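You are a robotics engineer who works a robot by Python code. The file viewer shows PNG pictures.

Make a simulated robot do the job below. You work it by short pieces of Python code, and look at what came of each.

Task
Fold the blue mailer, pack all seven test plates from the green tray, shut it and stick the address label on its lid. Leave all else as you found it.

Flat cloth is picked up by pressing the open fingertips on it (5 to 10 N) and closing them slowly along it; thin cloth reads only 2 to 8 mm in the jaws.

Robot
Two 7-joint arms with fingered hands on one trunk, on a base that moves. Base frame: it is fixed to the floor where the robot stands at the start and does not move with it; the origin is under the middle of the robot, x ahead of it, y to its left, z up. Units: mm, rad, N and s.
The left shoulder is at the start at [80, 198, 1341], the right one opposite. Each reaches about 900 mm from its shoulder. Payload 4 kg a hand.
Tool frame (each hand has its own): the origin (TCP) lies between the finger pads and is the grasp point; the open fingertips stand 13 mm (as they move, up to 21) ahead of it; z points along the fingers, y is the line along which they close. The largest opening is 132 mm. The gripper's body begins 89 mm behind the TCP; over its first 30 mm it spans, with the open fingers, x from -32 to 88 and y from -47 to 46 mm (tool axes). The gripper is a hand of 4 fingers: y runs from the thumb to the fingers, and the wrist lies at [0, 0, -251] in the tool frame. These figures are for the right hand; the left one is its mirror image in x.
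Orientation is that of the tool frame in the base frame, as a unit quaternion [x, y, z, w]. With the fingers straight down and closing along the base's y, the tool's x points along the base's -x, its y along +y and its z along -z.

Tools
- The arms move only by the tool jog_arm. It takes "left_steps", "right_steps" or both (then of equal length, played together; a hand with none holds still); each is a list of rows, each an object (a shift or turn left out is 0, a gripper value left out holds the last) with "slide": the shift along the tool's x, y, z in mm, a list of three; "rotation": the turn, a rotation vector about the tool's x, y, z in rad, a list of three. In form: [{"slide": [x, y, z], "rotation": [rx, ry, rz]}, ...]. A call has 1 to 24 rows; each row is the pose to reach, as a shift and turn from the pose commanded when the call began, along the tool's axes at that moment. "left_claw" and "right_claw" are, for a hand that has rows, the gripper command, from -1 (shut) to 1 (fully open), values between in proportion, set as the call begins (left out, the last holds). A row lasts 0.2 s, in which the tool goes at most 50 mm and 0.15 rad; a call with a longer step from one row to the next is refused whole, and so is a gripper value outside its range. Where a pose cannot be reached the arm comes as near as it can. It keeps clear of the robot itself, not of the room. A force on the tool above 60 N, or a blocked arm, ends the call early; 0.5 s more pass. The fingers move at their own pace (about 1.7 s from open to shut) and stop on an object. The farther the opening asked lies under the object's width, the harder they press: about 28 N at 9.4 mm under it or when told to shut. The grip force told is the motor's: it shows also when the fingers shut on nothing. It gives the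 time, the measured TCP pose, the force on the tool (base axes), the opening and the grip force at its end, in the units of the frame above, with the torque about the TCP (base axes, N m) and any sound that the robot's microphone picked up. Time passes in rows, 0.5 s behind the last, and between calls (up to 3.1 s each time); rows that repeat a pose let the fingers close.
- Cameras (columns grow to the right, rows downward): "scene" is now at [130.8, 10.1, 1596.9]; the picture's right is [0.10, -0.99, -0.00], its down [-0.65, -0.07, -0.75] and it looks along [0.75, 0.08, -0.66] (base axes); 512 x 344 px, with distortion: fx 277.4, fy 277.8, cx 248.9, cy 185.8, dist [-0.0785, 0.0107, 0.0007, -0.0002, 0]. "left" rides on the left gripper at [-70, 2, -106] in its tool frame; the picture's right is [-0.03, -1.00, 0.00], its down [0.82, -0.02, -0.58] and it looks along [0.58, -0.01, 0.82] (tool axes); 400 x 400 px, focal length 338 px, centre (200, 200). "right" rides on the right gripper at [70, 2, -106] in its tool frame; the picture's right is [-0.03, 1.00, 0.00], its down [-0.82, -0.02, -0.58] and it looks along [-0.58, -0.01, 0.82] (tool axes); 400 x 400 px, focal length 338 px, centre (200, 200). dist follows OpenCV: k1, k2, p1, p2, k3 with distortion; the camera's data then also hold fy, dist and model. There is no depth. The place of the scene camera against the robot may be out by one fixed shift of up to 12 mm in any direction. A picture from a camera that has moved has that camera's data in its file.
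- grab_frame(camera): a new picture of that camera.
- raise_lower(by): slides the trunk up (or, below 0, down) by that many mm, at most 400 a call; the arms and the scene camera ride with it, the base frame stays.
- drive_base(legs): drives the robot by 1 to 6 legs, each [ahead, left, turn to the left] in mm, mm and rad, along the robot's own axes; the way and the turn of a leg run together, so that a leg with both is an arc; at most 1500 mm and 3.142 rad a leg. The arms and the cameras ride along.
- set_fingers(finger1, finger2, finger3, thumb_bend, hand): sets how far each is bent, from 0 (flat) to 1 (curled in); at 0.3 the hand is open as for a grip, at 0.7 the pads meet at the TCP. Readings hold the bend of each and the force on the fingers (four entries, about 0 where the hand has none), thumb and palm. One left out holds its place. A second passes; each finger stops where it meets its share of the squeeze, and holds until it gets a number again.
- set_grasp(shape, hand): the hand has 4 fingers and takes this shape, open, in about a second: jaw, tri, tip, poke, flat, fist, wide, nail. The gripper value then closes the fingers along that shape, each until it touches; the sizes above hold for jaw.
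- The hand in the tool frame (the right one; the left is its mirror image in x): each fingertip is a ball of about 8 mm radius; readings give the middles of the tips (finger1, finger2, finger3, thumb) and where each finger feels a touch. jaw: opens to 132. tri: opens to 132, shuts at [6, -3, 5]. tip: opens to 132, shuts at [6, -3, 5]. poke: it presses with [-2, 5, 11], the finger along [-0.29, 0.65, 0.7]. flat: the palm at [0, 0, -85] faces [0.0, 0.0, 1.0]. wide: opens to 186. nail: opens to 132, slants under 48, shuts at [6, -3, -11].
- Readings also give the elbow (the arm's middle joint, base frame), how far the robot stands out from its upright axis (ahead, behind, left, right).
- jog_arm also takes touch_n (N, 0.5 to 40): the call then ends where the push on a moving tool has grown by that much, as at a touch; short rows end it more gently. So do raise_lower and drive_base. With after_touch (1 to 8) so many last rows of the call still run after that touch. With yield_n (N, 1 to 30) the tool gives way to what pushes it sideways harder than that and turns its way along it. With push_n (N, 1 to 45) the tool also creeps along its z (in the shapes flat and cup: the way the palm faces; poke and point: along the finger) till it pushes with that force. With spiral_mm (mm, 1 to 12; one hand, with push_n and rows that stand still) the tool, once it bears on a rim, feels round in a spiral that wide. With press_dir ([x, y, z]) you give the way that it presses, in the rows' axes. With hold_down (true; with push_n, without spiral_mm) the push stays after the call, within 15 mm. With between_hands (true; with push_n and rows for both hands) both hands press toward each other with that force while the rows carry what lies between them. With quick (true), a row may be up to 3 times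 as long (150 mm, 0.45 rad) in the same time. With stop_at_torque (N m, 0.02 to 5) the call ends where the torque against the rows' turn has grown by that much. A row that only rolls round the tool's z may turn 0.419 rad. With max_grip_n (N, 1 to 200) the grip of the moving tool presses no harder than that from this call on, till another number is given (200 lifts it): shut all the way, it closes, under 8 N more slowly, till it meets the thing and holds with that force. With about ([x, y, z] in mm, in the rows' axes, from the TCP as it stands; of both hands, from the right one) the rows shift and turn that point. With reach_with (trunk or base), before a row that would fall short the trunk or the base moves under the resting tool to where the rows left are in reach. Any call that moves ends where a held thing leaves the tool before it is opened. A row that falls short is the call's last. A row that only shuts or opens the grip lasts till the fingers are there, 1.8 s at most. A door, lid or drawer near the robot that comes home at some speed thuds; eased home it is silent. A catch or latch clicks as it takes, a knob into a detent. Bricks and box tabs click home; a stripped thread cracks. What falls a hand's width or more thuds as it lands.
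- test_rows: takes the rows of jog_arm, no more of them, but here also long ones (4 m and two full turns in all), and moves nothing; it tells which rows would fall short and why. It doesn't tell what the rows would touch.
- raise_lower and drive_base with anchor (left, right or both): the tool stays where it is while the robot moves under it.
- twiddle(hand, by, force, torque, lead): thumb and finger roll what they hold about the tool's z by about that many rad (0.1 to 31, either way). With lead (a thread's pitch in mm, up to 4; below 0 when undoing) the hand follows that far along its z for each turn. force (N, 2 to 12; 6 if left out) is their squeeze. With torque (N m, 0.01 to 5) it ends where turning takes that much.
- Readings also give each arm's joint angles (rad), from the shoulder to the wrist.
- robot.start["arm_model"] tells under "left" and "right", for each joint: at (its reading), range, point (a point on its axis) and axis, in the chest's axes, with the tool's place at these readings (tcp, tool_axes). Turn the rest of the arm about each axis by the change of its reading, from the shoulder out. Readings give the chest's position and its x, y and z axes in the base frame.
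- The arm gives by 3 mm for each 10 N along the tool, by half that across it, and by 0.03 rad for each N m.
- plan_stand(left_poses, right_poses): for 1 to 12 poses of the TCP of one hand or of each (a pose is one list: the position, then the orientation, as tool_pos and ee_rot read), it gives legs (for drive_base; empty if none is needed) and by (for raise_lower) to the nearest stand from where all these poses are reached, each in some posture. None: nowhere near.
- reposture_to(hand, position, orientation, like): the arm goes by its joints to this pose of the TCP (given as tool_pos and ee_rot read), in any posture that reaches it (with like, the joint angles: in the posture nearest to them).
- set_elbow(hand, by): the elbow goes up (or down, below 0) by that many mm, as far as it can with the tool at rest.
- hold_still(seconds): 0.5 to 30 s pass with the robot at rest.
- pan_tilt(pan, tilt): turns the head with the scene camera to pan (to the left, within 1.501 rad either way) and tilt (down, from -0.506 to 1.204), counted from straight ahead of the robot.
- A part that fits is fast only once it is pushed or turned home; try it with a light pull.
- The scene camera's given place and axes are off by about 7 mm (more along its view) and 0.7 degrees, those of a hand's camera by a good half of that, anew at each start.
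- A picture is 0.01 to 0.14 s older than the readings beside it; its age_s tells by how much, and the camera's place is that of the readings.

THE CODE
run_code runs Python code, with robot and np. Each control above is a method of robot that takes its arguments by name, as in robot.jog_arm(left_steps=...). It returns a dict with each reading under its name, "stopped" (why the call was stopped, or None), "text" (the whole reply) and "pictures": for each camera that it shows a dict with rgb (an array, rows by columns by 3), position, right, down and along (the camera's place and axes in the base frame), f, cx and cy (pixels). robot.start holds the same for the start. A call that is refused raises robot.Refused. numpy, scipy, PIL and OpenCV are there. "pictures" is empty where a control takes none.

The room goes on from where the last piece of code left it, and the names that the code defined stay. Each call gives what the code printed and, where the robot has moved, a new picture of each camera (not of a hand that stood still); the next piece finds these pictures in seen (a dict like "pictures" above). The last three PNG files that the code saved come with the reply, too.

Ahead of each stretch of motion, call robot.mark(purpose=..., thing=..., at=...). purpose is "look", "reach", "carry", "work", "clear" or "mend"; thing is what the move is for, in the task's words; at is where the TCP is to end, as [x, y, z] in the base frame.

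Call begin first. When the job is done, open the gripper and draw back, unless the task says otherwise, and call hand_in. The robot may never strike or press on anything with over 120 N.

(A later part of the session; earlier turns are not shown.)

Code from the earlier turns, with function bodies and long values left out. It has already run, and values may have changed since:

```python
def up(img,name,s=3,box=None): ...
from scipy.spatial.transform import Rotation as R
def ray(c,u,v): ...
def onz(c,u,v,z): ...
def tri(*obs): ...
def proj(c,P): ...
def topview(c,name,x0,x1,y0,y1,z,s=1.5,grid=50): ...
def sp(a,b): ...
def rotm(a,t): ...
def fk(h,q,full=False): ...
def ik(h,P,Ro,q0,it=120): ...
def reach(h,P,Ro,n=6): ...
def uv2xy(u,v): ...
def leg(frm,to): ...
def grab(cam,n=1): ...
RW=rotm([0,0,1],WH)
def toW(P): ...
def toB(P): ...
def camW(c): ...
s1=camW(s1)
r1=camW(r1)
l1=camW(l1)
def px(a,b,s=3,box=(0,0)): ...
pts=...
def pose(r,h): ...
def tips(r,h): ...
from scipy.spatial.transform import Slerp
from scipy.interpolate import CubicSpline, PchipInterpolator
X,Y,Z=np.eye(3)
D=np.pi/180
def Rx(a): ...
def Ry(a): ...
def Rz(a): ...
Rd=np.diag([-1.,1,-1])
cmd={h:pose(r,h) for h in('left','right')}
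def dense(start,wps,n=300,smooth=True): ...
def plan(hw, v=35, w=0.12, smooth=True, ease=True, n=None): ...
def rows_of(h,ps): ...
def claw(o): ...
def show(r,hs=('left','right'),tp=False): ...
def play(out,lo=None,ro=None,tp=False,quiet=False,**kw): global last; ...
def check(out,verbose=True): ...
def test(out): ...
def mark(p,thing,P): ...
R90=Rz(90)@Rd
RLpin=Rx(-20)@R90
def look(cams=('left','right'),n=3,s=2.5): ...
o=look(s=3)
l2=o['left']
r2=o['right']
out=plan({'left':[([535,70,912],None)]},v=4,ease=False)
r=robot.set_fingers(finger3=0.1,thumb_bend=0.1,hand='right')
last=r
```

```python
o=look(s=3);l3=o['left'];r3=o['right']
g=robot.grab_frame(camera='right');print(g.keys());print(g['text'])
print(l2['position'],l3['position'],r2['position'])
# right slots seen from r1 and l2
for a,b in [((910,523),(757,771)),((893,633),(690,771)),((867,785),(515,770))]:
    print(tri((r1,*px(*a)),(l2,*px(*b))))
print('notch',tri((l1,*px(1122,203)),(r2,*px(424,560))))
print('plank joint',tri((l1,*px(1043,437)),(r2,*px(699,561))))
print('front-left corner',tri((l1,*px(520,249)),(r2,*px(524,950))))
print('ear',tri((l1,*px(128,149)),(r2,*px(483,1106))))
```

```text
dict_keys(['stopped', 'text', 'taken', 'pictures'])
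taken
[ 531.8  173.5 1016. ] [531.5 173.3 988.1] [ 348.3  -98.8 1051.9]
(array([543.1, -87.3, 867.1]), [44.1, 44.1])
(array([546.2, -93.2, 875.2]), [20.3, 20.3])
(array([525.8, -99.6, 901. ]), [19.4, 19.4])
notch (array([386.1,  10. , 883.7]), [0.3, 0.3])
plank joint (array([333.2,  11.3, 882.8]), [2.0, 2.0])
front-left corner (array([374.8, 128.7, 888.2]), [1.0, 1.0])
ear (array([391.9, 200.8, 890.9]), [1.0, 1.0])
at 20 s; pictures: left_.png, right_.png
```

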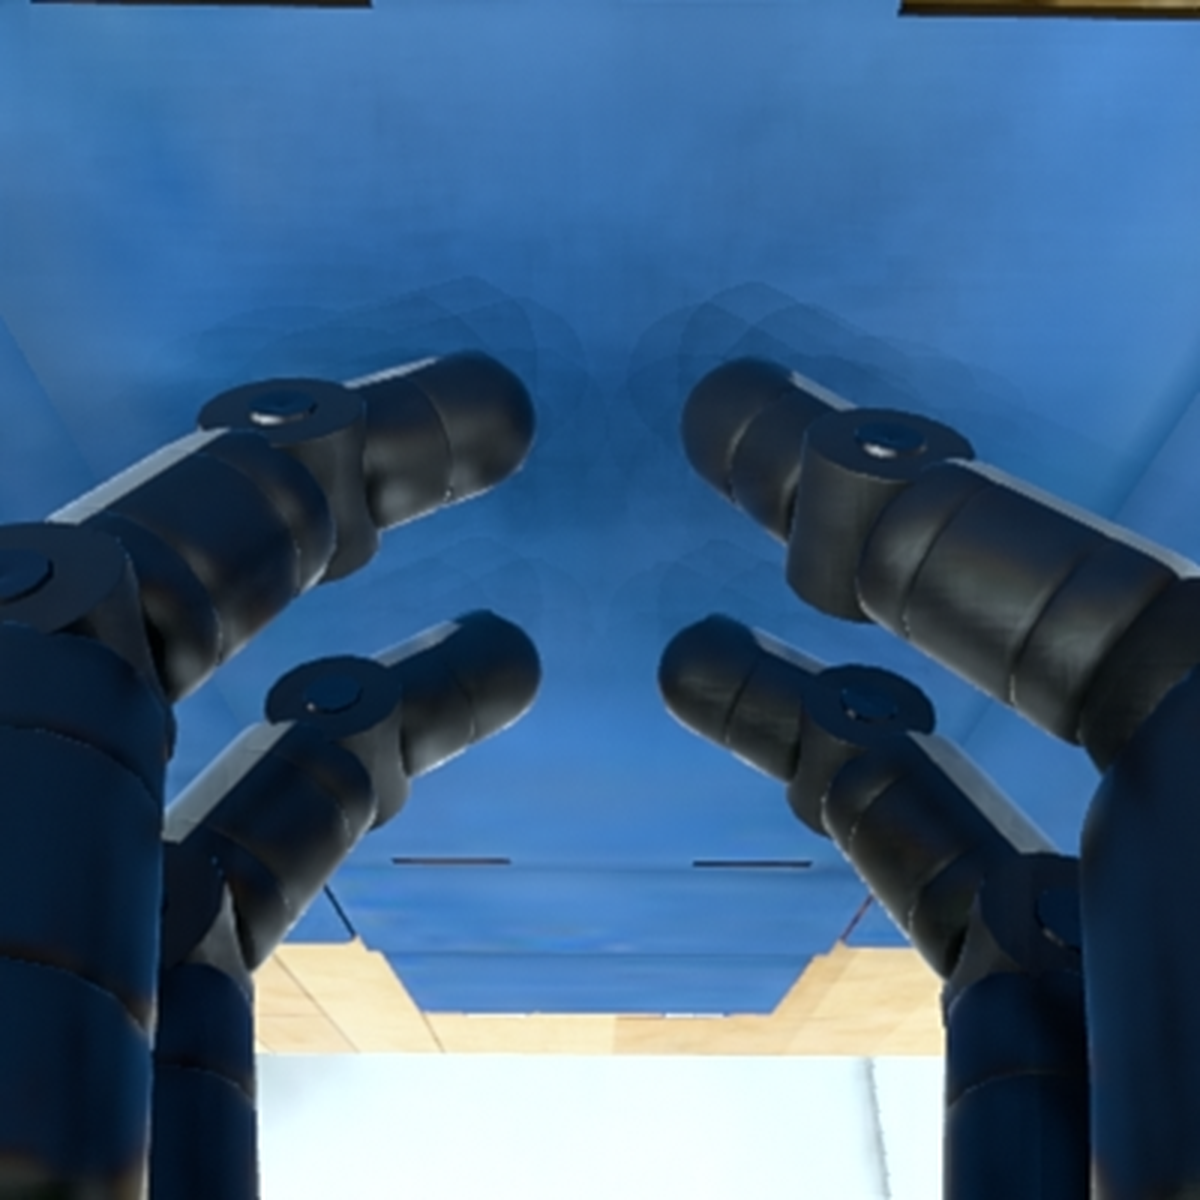

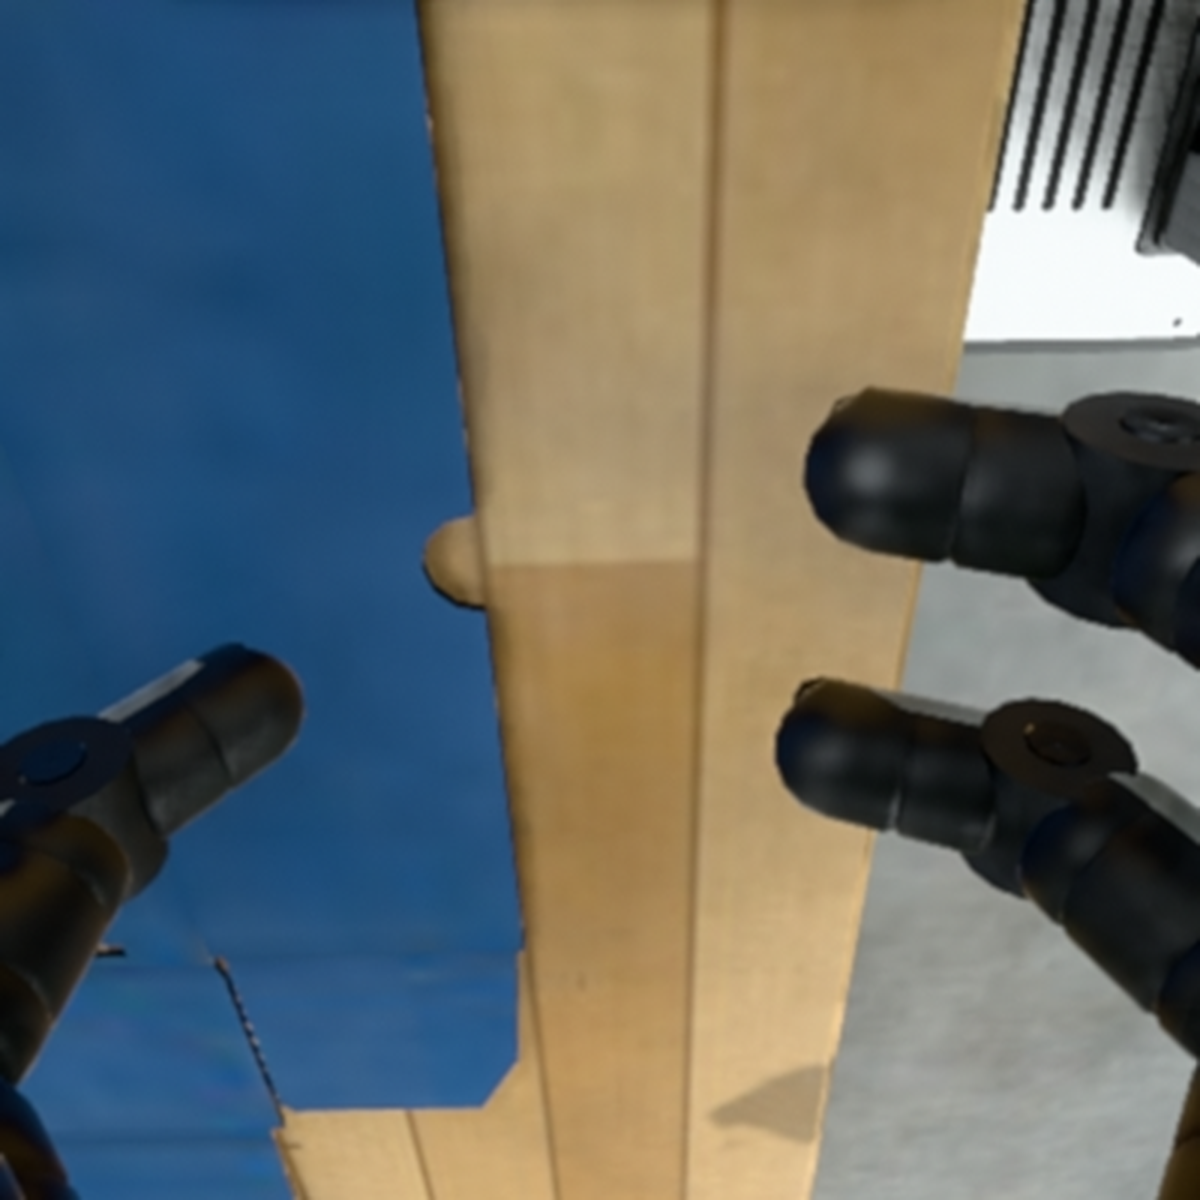

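```python
mark('work','floor of the blue mailer (hold it down)',[535,70,903])
out=plan({'left':[([535,70,892],None)]},v=3,ease=False)
r=play(out,touch_n=6,tp=True)
show(r,('right',),True);print(r['right_fingertips'],r['left_fingertips'])
```

```text
STOPPED: stopped in row 6 (left hand): the force on the tool changed by as much as was asked; the commanded pose now lies on the row's line, as far along as the tool got
left P [534.3  70.9 903.9] dP [0. 0. 0.] dR0.000 F [-1.2  1.5  2.9] open 15.0 grip 0.1 ff [1.9, 0.0, 0.1, 0.0, 1.5, 0.0] q [-0.08, 0.08, 0.68, 1.13, 2.64, 2.33, -0.67]
   tips [[518.6, 85.6, 893.3], [517.6, 52.2, 905.1], [549.8, 51.9, 905.5], [550.9, 85.6, 892.5]] bend [0.65, 0.65, 0.65, 0.66]
  > left_touch: [[-23.7, 14.8, 15.0], -, -, [-22.9, -18.3, 15.1]]
  > left joints allow a turn about the tool's z of: [2.443, -3.665]
  > stopped in row 6 (left hand): the force on the tool changed by as much as was asked; the commanded pose now lies on the row's line, as far along as the tool got
STOPPED: stopped in row 6 (left hand): the force on the tool changed by as much as was asked; the commanded pose now lies on the row's line, as far along as the tool got
right P [350.1 -29.4 945.9] dP [-1.9  0.6  0.9] dR0.005 F [-0.4  1.   0. ] open 106.9 grip 0.1 ff [0.1, 0.1, 0.0, 0.0, 0.1, 0.0] q [-0.56, -0.75, 1.47, 1.22, 2.15, 2.52, -0.44]
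   tips [[325.0, -47.2, 957.2], [325.1, -10.8, 957.2], [431.5, -11.8, 945.5], [447.2, -46.8, 952.1]] bend [0.64, 0.64, 0.23, 0.24]
  > left_touch: [[-23.7, 14.8, 15.0], -, -, [-22.9, -18.3, 15.1]]
  > left joints allow a turn about the tool's z of: [2.443, -3.665]
  > stopped in row 6 (left hand): the force on the tool changed by as much as was asked; the commanded pose now lies on the row's line, as far along as the tool got
[[17.8, 25.1, -11.2], [-18.6, 25.0, -11.2], [-17.4, -81.5, 0.1], [17.6, -97.1, -6.6]] [[-17.4, 15.7, 5.1], [18.0, 16.6, 5.1], [18.4, -15.6, 4.8], [-17.8, -16.6, 5.8]]
at 21 s; pictures: scene, right, left
```

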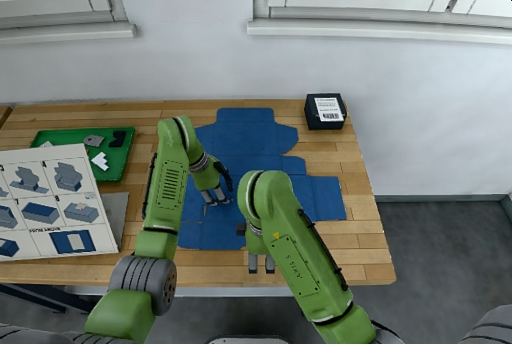

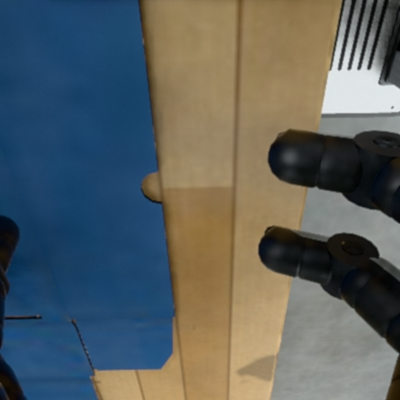

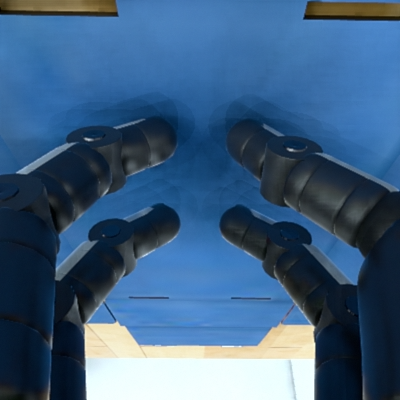

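```python
ZF=885.
for k,v in pts.items(): print(k,onz(r1,*px(*v),ZF))
print('r2 edge',[onz(r2,*px(*v),ZF+1) for v in[(418,0),(470,470),(524,945)]], onz(r2,*px(218,958),ZF))
print('l3 slots',[onz(l3,*px(*v),ZF) for v in[(372,8),(898,15),(392,860),(510,861),(693,863),(811,864),(327,885),(870,895)]])
l4=camW(seen['left'])
print('l4 slots',[onz(l4,*v,ZF) for v in[(118,17),(303,20),(117,0),(307,2)]])
topview(s1,'b.png',250,1000,-450,450,ZF,1.4,50)
```

```text
ear_c1 [ 394.3 -177.1  885. ]
ear_c2 [ 381.8 -151.9  885. ]
ear_in [ 453.2 -176.9  885. ]
ear_root_top [ 378.1 -101.9  885. ]
front_corner [ 376.  -102.2  885. ]
ear_root [ 456. -101.  885.]
side_root_near [ 457.9 -104.1  885. ]
side_near [ 457.8 -187.7  885. ]
inner_near0 [ 461.9 -188.   885. ]
inner_near [ 465.7 -274.7  885. ]
inner_far [ 617.6 -274.2  885. ]
inner_far0 [ 619.6 -187.5  885. ]
side_far [ 623.1 -187.1  885. ]
side_root_far [ 623.1 -100.7  885. ]
slot1a [480.7 -99.3 885. ]
slot1b [480.9 -95.2 885. ]
slot1c [513.5 -98.9 885. ]
slot1d [513.6 -94.8 885. ]
slot2a [568.2 -98.4 885. ]
slot2b [568.3 -94.7 885. ]
slot2c [599.4 -98.6 885. ]
slot2d [599.6 -94.6 885. ]
tab1a [ 483.9 -277.3  885. ]
tab1b [ 511.4 -277.9  885. ]
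tab2a [ 570.4 -277.7  885. ]
tab2b [ 598.4 -278.   885. ]
bear_a [ 628. -176.  885.]
bear_b [ 687.5 -176.   885. ]
bear_c [ 700.3 -151.6  885. ]
bear_root [703.8 -97.  885. ]
backcrease [622.4  11.9 885. ]
frontcrease [460.2 -37.7 885. ]
lidcrease [707.7  37.9 885. ]
frontedge [375.7 -63.5 885. ]
r2 edge [array([374.3, -85.4, 886. ]), array([374.3, -10.8, 886. ]), array([374.1, 130.4, 886. ])] [456.9 135.3 885. ]
l3 slots [array([509.5, 125. , 885. ]), array([560.5, 125.6, 885. ]), array([ 477.6, -103.6,  885. ]), array([ 510.8, -103. ,  885. ]), array([ 562.2, -102.4,  885. ]), array([ 595.3, -101.8,  885. ]), array([ 455.1, -125.1,  885. ]), array([ 617.9, -126.9,  885. ])]
l4 slots [array([509.6, 124. , 885. ]), array([561. , 124.5, 885. ]), array([510.2, 128.5, 885. ]), array([560.8, 129.3, 885. ])]
at 21 s; pictures: b.png
```

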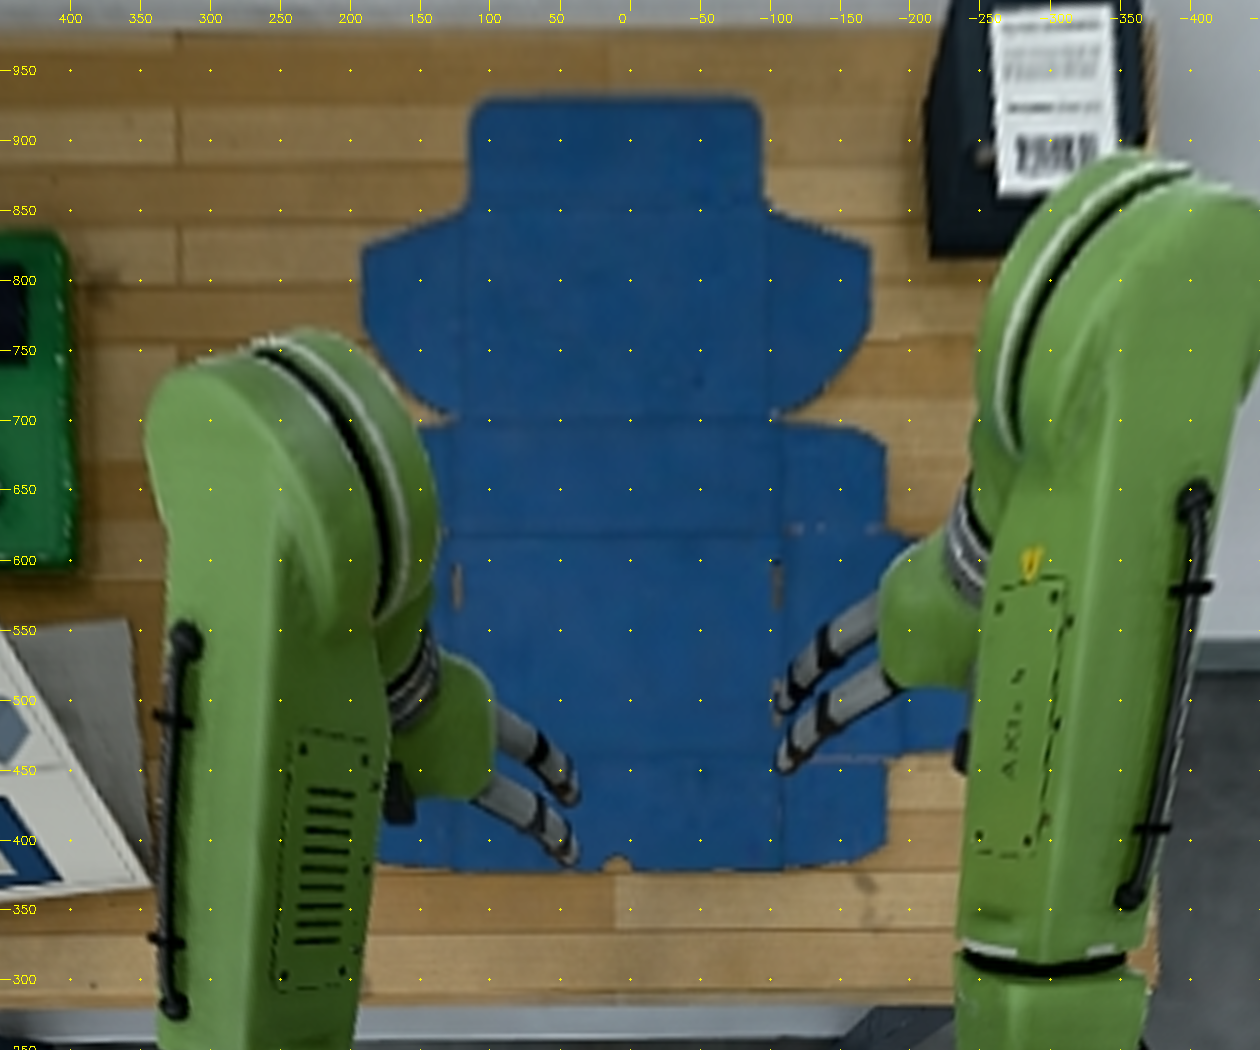

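```python
def camT(c,P,Ro):
    c=dict(c);c['position']=Ro.T@(c['position']-P)
    for k in('right','down','along'): c[k]=Ro.T@c[k]
    return c
def onx(c,u,v,x):
    o,d=ray(c,u,v);return o+d*(x-o[0])/d[0]
cT=camT(r3,*pose(last,'right'));print(cT['position'],cT['along'])
print('proj tips',proj(cT,[[17.8,25.1,-11.2],[-18.6,25,-11.2],[-17.9,-50,-1.1]])*3+1)
print('joint near',onx(cT,*px(1150,425),18+9),onx(cT,*px(1058,745),-18+9))
print('nail',onx(cT,*px(800,683),-18),onx(cT,*px(835,402),18))
cL=camT(l3,*pose(last,'left'))
cL=camT(l4,*pose(last,'left'))
print('left jaw16 joints',onx(cL,*px(282,405),-27),onx(cL,*px(888,440),-27),onx(cL,*px(332,692),9),onx(cL,*px(868,703),9),onx(cL,*px(10,572),-27),onx(cL,*px(1060,910),9))
print(proj(cL,last['left_fingertips'])*3+1)
up(r3['rgb'],'a.png',12,(250,210,350,300))
```

```text
[  69.     2.1 -106.1] [-0.6 -0.   0.8]
proj tips [[834.6 472.5]
 [803.  729.9]
 [232.9 684.9]]
joint near [ 27.   51.3 -20.5] [ -9.   49.7 -24.7]
nail [-18.   25.9  -2.8] [18.  28.3  5.8]
left jaw16 joints [-27.   32.7 -13.2] [-27.  -26.1 -18. ] [  9.   32.1 -14.3] [  9.  -31.4 -14.5] [-27.   45.1 -43.3] [  9.  -43.3 -44.1]
[[477.4 418.3]
 [482.2 652.6]
 [713.5 660.5]
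 [748.2 418.9]]
at 21 s; pictures: a.png
```

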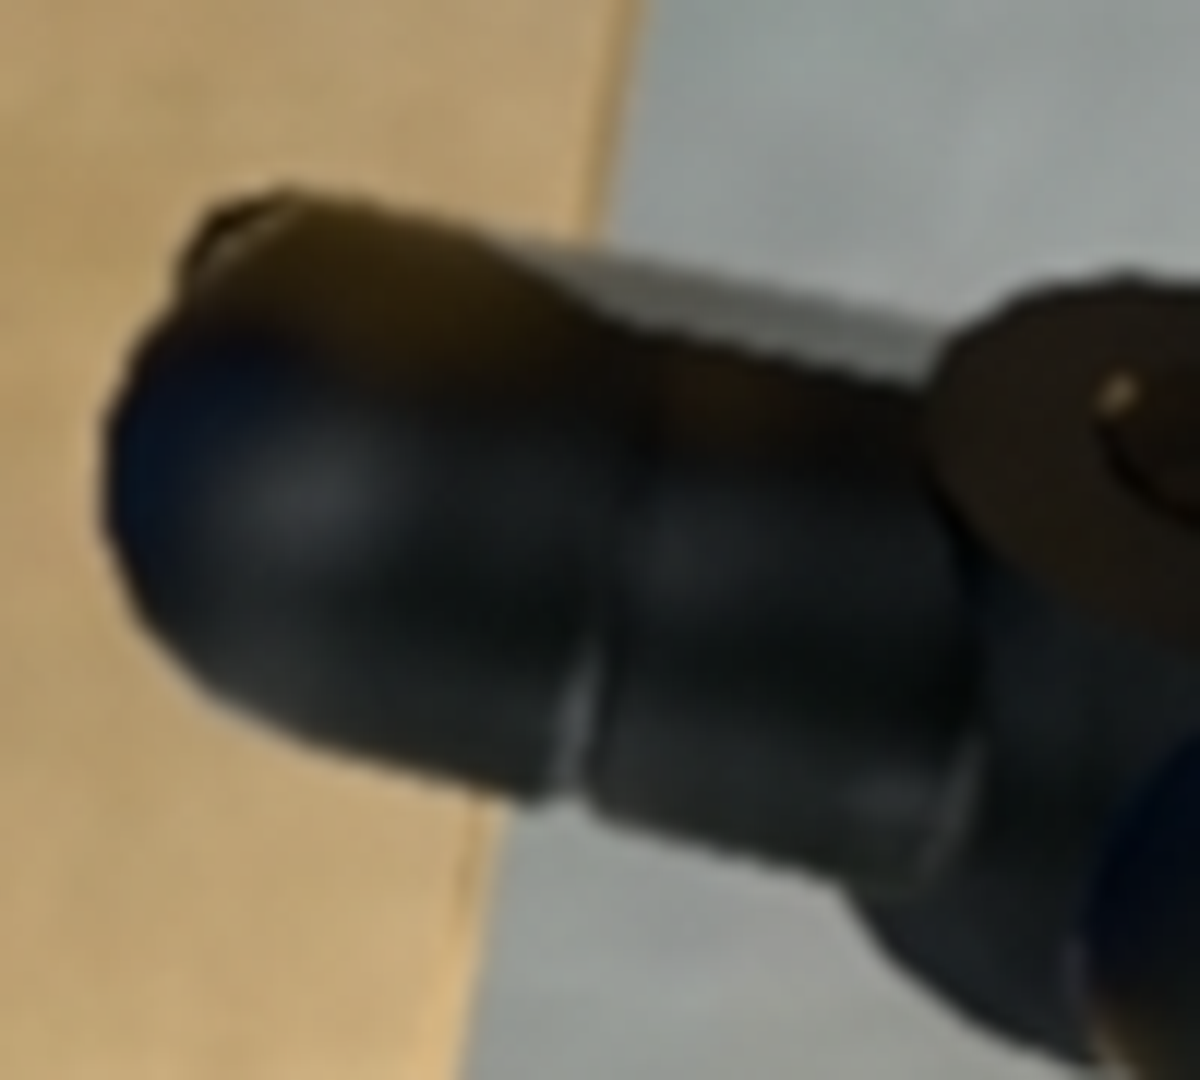

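```python
def at(pt,target,Ro): return (np.array(target,float)-Ro@np.array(pt,float),Ro)
NT=[0,25,-11.2]
Rs_=Ry(-10)@R90
mark('reach','front wall of the blue mailer',at(NT,[363,-29,891],Rs_)[0])
Pl=cmd['left'][0]
out=plan({'right':[at(NT,[363,-29,899],Rs_)],'left':[(Pl+[0,0,-2.5],None)]},v=20)
check(out)
r=play(out,tp=True)
out=plan({'right':[at(NT,[363,-29,887],Rs_)]},v=2,ease=False)
r=play(out,touch_n=2.5,tp=True)
```

```text
right 5 rows, worst ik 0.0 q end [-0.57, -0.63, 1.16, 1.34, 2.31, 2.13, -0.19]
left 5 rows, worst ik 0.0 q end [-0.08, 0.09, 0.66, 1.12, 2.65, 2.31, -0.66]
right P [389.  -27.9 893.4] dP [-0.6  1.1  1.1] dR0.004 F [-0.1 -0.3  0.4] open 106.2 grip 0.1 ff [0.0, 0.1, 0.1, 0.0, 0.0, 0.0] q [-0.58, -0.63, 1.16, 1.35, 2.3, 2.15, -0.19]
   tips [[362.4, -45.8, 900.2], [362.4, -9.4, 900.2], [480.4, -10.5, 915.3], [482.1, -46.3, 918.1]] bend [0.64, 0.64, 0.1, 0.29]
left P [534.3  70.1 905.1] dP [ 0.  -0.7  3.7] dR0.003 F [-1.1  0.8  6.1] open 17.4 grip 0.0 ff [6.2, 0.1, 0.0, 0.0, 0.1, 0.0] q [-0.08, 0.08, 0.68, 1.12, 2.64, 2.33, -0.67]
   tips [[519.2, 86.0, 894.3], [517.6, 51.5, 906.4], [549.8, 51.1, 906.7], [550.4, 85.7, 893.8]] bend [0.66, 0.65, 0.65, 0.64]
  > left_touch: [[-23.3, 13.3, 13.7], -, -, -]
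  > left joints allow a turn about the tool's z of: [2.443, -3.665]
  > right joints allow a turn about the tool's z of: [3.491, -2.967]
right P [388.8 -27.6 882. ] dP [-0.8  1.4  1.7] dR0.004 F [0.4 0.5 0.7] open 106.2 grip 0.0 ff [0.3, 0.2, 0.0, 0.0, 0.1, 0.0] q [-0.58, -0.62, 1.13, 1.34, 2.33, 2.11, -0.17]
   tips [[362.2, -45.5, 888.8], [362.2, -9.1, 888.8], [480.3, -10.3, 903.9], [481.9, -46.1, 906.7]] bend [0.64, 0.64, 0.1, 0.29]
  > left_touch: [[-23.1, 13.1, 13.9], -, -, [-22.9, -18.1, 14.4]]
  > right joints allow a turn about the tool's z of: [3.316, -2.967]
at 24 s; pictures: scene, right
```

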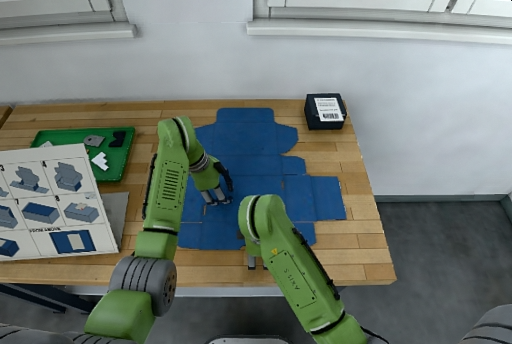

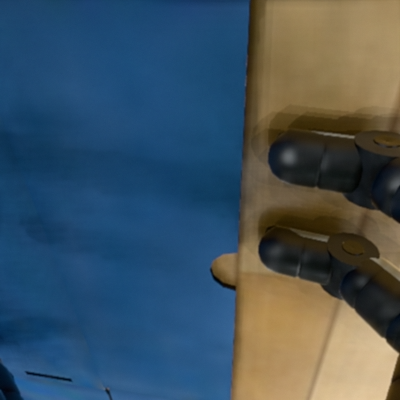

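```python
out=plan({'right':[at(NT,[364,-29,880],Rs_)]},v=1.5,ease=False)
r=play(out,touch_n=2.5,tp=True)
o=look(s=3);r4=o['right']
```

```text
STOPPED: stopped in row 3 (right hand): the force on the tool changed by as much as was asked; the commanded pose now lies on the row's line, as far along as the tool got
right P [389.6 -27.5 881.9] dP [0. 0. 0.] dR0.000 F [ 0.6 -1.   2.2] open 106.2 grip 0.6 ff [0.9, 1.0, 0.0, 0.1, 0.0, 0.0] q [-0.58, -0.62, 1.12, 1.34, 2.33, 2.11, -0.17]
   tips [[362.9, -45.3, 888.7], [363.0, -8.9, 888.7], [481.1, -10.4, 903.6], [482.7, -46.2, 906.4]] bend [0.65, 0.65, 0.1, 0.29]
  > left_touch: [[-22.7, 18.2, 15.0], -, -, [-23.5, -20.5, 15.4]]
  > right_touch: [[18.3, 26.0, -2.9], [-18.7, 26.1, -2.8], -, -]
  > right joints allow a turn about the tool's z of: [3.316, -2.967]
  > stopped in row 3 (right hand): the force on the tool changed by as much as was asked; the commanded pose now lies on the row's line, as far along as the tool got
at 26 s; pictures: scene, left_.png, right_.png
```

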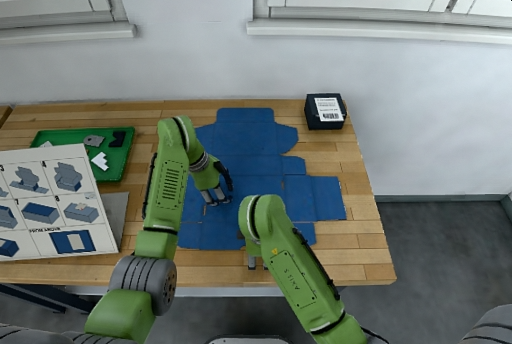

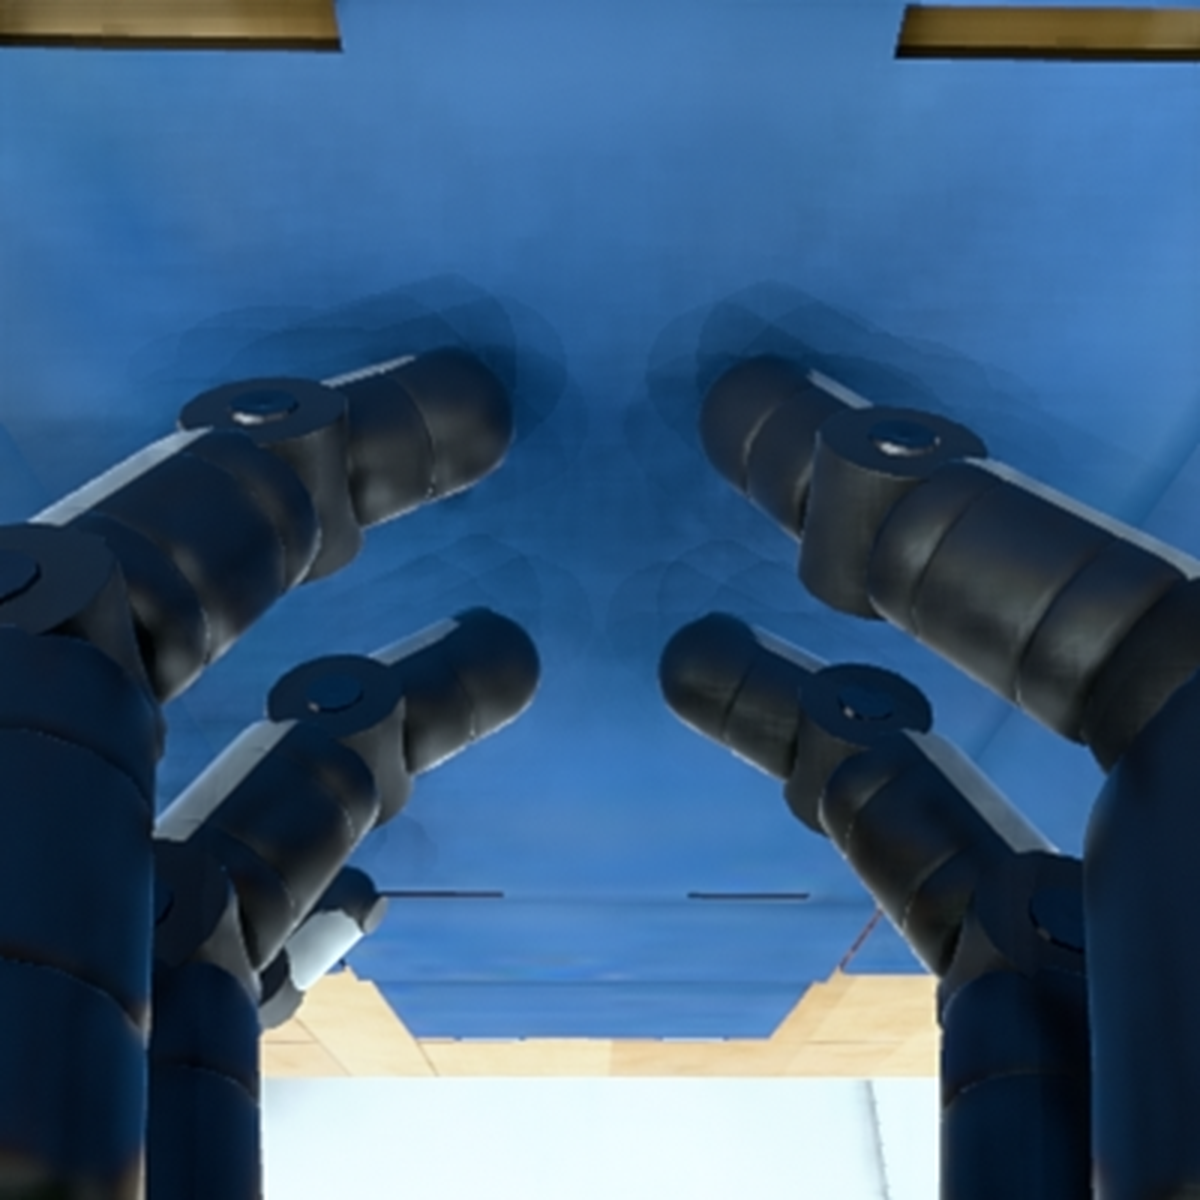

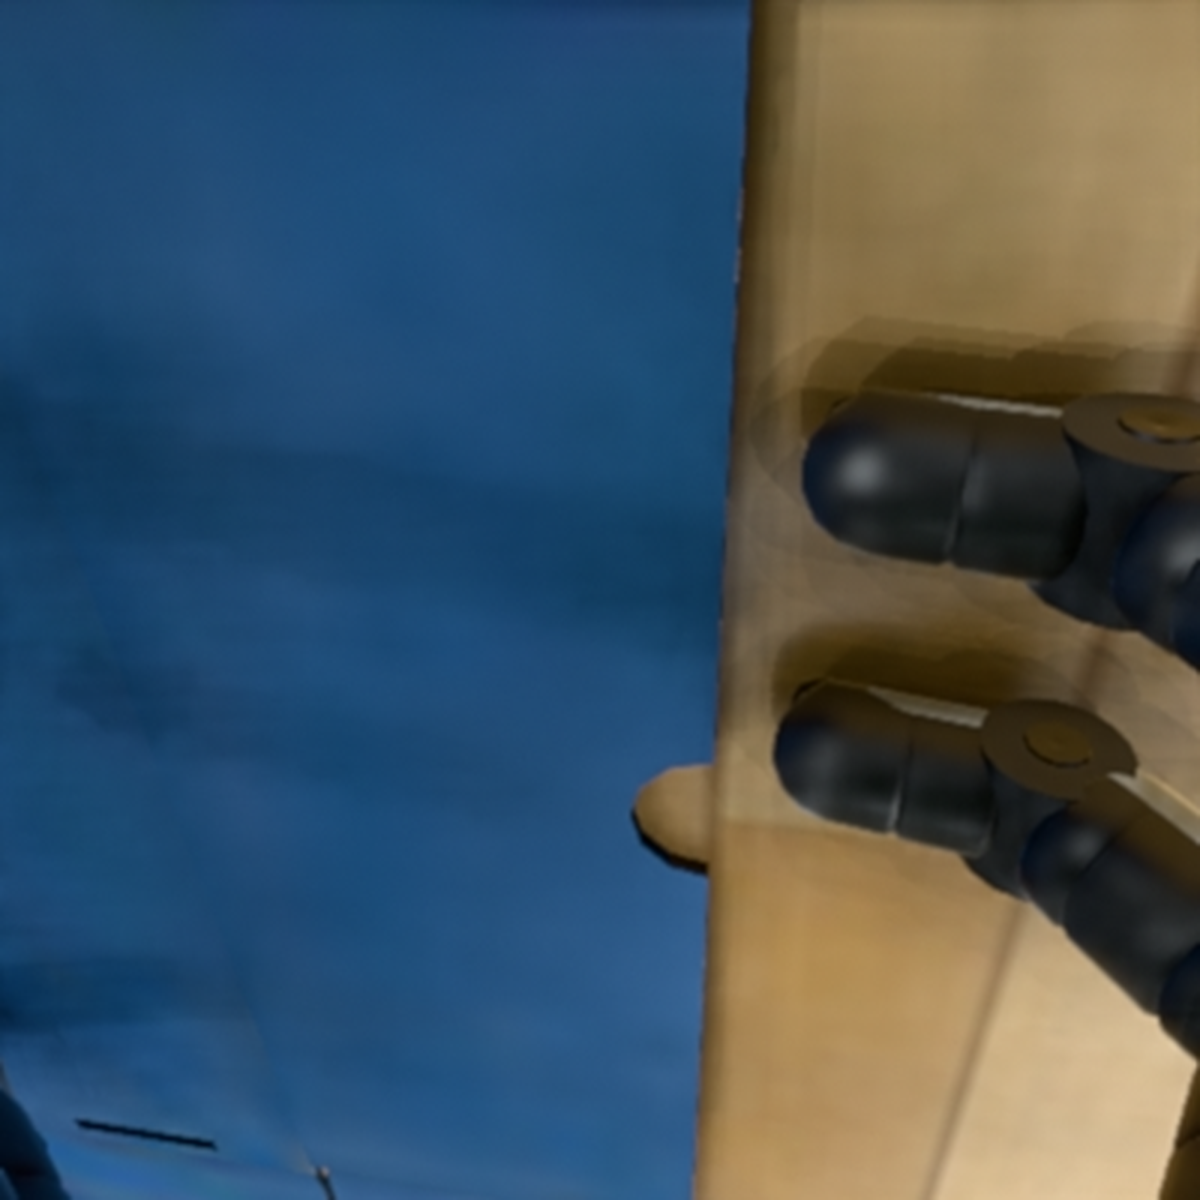

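```python
print('notch',tri((r3,*px(424,560)),(r4,*px(633,812))),'joint',tri((r3,*px(500,566)),(r4,*px(730,823))))
ZT=880.3;ZF=882.
P0=cmd['right'][0]
mark('work','front wall of the blue mailer',P0+[16,0,0])
out=plan({'right':[(P0+[16,0,-0.7],None)]},v=2,ease=False)
r=play(out,touch_n=4,tp=True)
o=look(('right',),s=3)
```

```text
notch (array([383.3,   3.6, 893.6]), [0.3, 0.3]) joint (array([370.2,   8.4, 889.1]), [0.0, 0.0])
STOPPED: stopped in row 9 (right hand): the force on the tool changed by as much as was asked; the commanded pose now lies on the row's line, as far along as the tool got
right P [404.  -26.8 880.2] dP [0. 0. 0.] dR0.000 F [ 0.3 -0.5  0.9] open 106.4 grip 0.7 ff [0.7, 1.0, 0.0, 0.0, 0.1, 0.0] q [-0.55, -0.57, 1.12, 1.3, 2.33, 2.1, -0.19]
   tips [[377.4, -44.7, 887.0], [377.4, -8.3, 887.1], [495.5, -9.5, 902.0], [497.1, -45.3, 904.7]] bend [0.64, 0.64, 0.1, 0.29]
  > left_touch: [[-22.2, 14.6, 13.3], -, -, -]
  > right_touch: [[18.0, 25.4, -2.7], [-17.7, 23.6, -4.5], -, -]
  > right joints allow a turn about the tool's z of: [3.316, -2.967]
  > stopped in row 9 (right hand): the force on the tool changed by as much as was asked; the commanded pose now lies on the row's line, as far along as the tool got
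at 28 s; pictures: scene, right, right_.png
```

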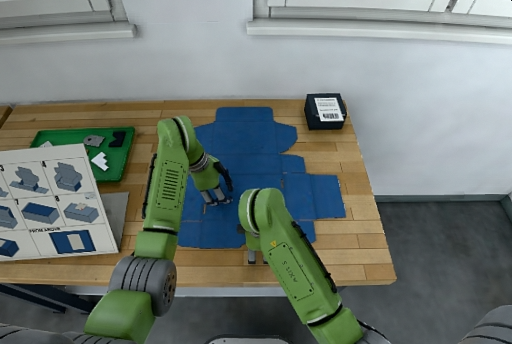

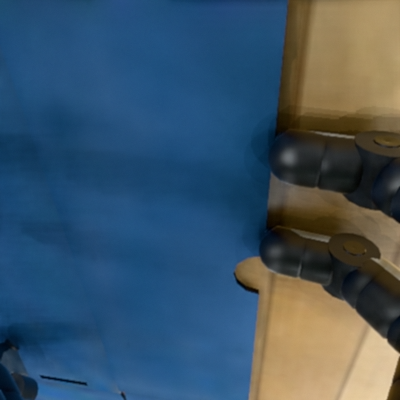

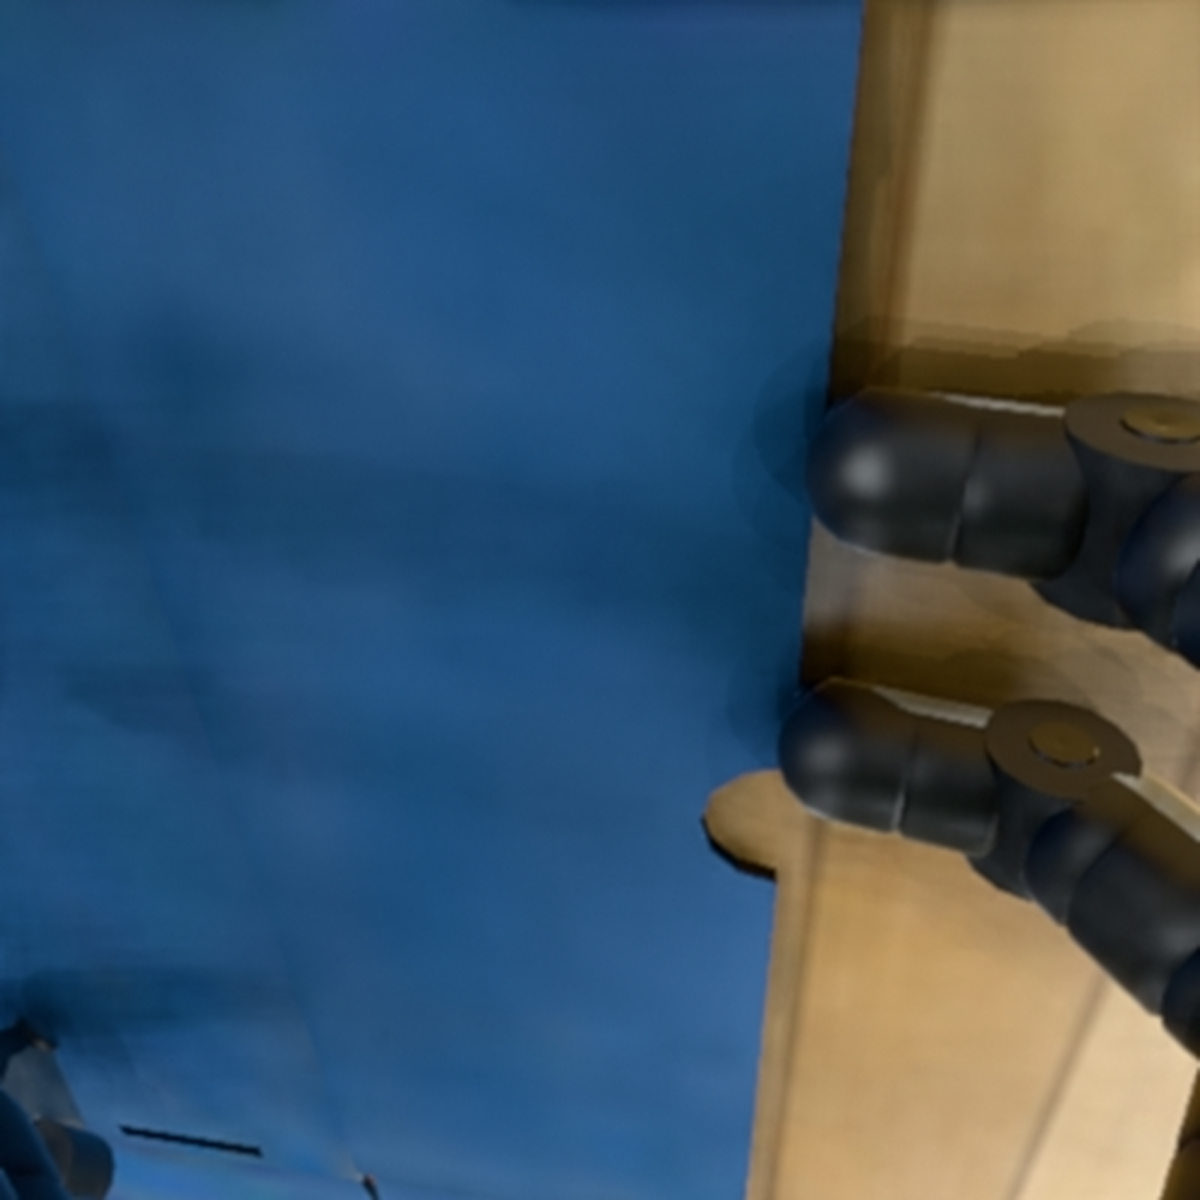

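```python
Pl=cmd['left'][0]
P0=cmd['right'][0]
out=plan({'left':[(Pl+[0,0,-3],None),(Pl+[0,0,-3],None),(Pl+[0,0,-3],None)],'right':[(P0+[1,0,0.3],None),(P0+[3.5,0,5],None),(P0+[6,0,15],None)]},v=2.5,ease=False)
r=play(out,tp=True)
o=look(s=3)
```

```text
STOPPED: stopped in row 7 (right hand): the held thing left the tool; the commanded pose is now the measured one
left P [535.9  70.9 904.1] dP [0. 0. 0.] dR0.000 F [-0.9  0.   2.6] open 13.5 grip 0.0 ff [1.5, 0.0, 0.1, 0.1, 0.9, 0.0] q [-0.08, 0.08, 0.68, 1.13, 2.64, 2.32, -0.68]
   tips [[520.2, 85.2, 892.7], [519.2, 52.2, 904.1], [551.4, 51.9, 905.8], [550.7, 87.1, 892.7]] bend [0.65, 0.65, 0.65, 0.66]
right P [407.4 -27.8 888.4] dP [0. 0. 0.] dR0.000 F [ 0.  -0.8  0.3] open 106.9 grip 0.1 ff [0.1, 0.1, 0.1, 0.0, 0.1, 0.0] q [-0.55, -0.56, 1.13, 1.29, 2.32, 2.13, -0.21]
   tips [[380.6, -45.5, 893.4], [381.2, -9.9, 893.0], [498.8, -10.5, 910.3], [500.5, -46.3, 913.1]] bend [0.64, 0.64, 0.1, 0.29]
  > left_touch: [[-23.2, 14.8, 15.0], -, -, [-23.1, -17.3, 15.5]]
  > left joints allow a turn about the tool's z of: [2.443, -3.665]
  > right joints allow a turn about the tool's z of: [3.491, -2.967]
  > stopped in row 7 (right hand): the held thing left the tool; the commanded pose is now the measured one
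at 30 s; pictures: scene, right, left_.png, right_.png
```

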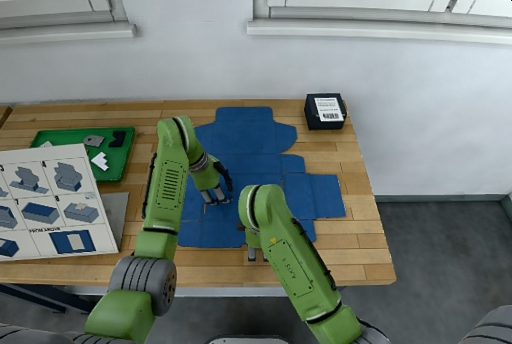

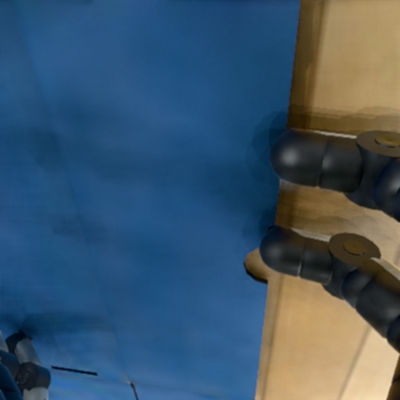

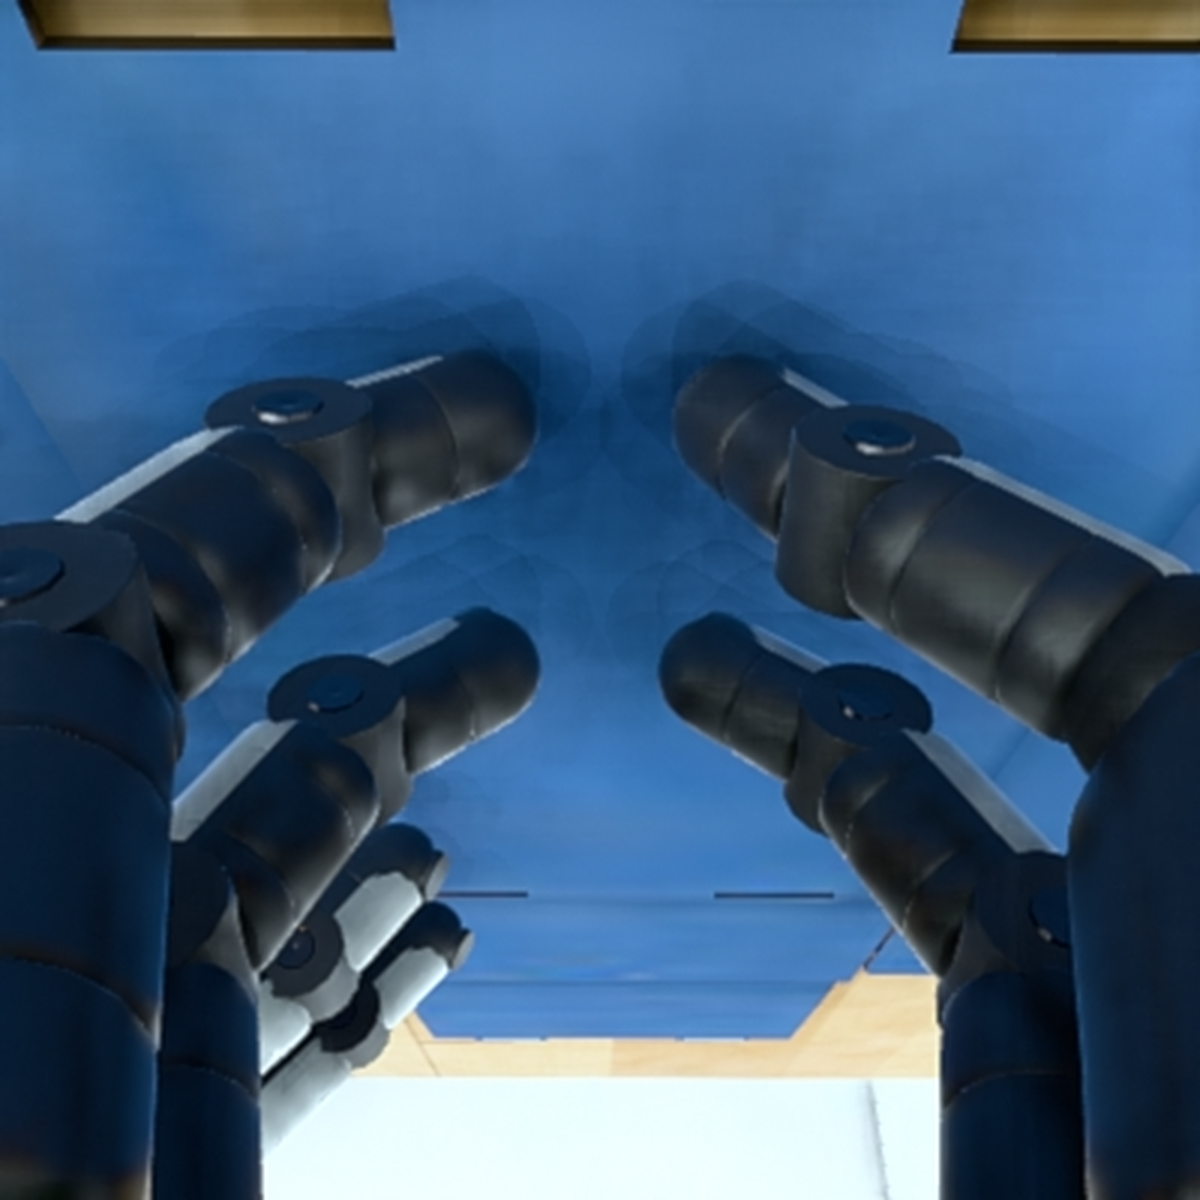

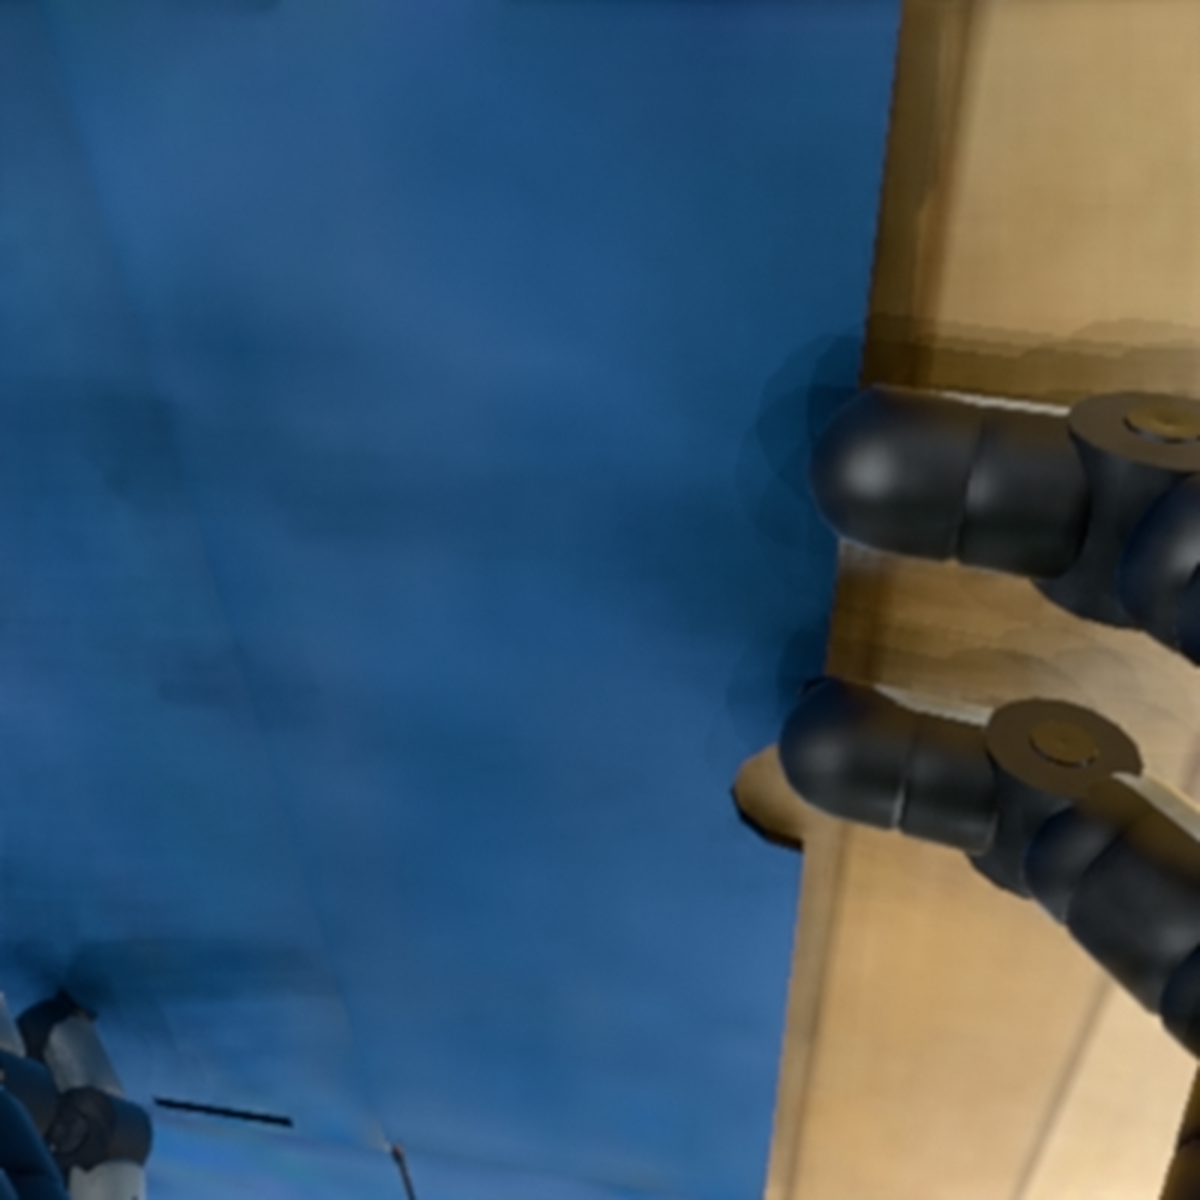

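```python
l5=o['left'];r5=o['right']
print([onz(l5,*px(*v),ZF) for v in[(395,48),(38,48),(952,52),(527,894),(715,895),(833,896)]])
def fixR(c,Ro,d=(0,-3.5,0)):
    c=dict(c);c['position']=c['position']+Ro@np.array(d);return c
r3c=fixR(r3,R90)
print('table edge',[onz(r3c,*px(*v),ZT) for v in[(1025,0),(965,340),(810,1200)]], [onz(l1,*px(*v),ZT) for v in[(100,587),(1100,590)]])
print('front edge',[onz(r3c,*px(*v),ZF+2) for v in[(418,0),(524,945)]])
r5c=fixR(r5,Rs_)
print('front edge now',[onz(r5c,*px(*v),ZF+2) for v in[(902,0),(765,1200)]],'crease',[onz(r5c,*px(*v),ZF) for v in[(45,0),(385,1140)]])
RL=Rz(180)@Rd
out=plan({'left':[([545,75,925],Rz(30)@Rx(-13)@R90),([568,80,906],RL)],'right':[at(NT,[372,-42,905],Rs_),at(NT,[365,-55,905],Rs_)]})
check(out)
```

```text
[array([514.2, 123.7, 882. ]), array([480.5, 122.8, 882. ]), array([566.8, 124.5, 882. ]), array([ 517.8, -110.7,  882. ]), array([ 571. , -109.7,  882. ]), array([ 604.4, -109.4,  882. ])]
table edge [array([290.2, -82.6, 880.3]), array([289.5, -31.1, 880.3]), array([286.5, 288.1, 880.3])] [array([286.3, 237.3, 880.3]), array([292. , -16.4, 880.3])]
front edge [array([378.2, -85.1, 884. ]), array([378. , 133.1, 884. ])]
front edge now [array([382.7, -86.7, 884. ]), array([379.1, 141.9, 884. ])] crease [array([469.9, -87.3, 882. ]), array([468.6, 147.8, 882. ])]
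left 15 rows, worst ik 0.2 q end [-0.23, 0.33, 0.49, 1.07, 2.23, 2.4, 0.89]
right 15 rows, worst ik 0.0 q end [-0.5, -0.69, 1.18, 1.39, 2.31, 2.15, -0.27]
at 30 s; pictures: none, as the robot has not moved
```

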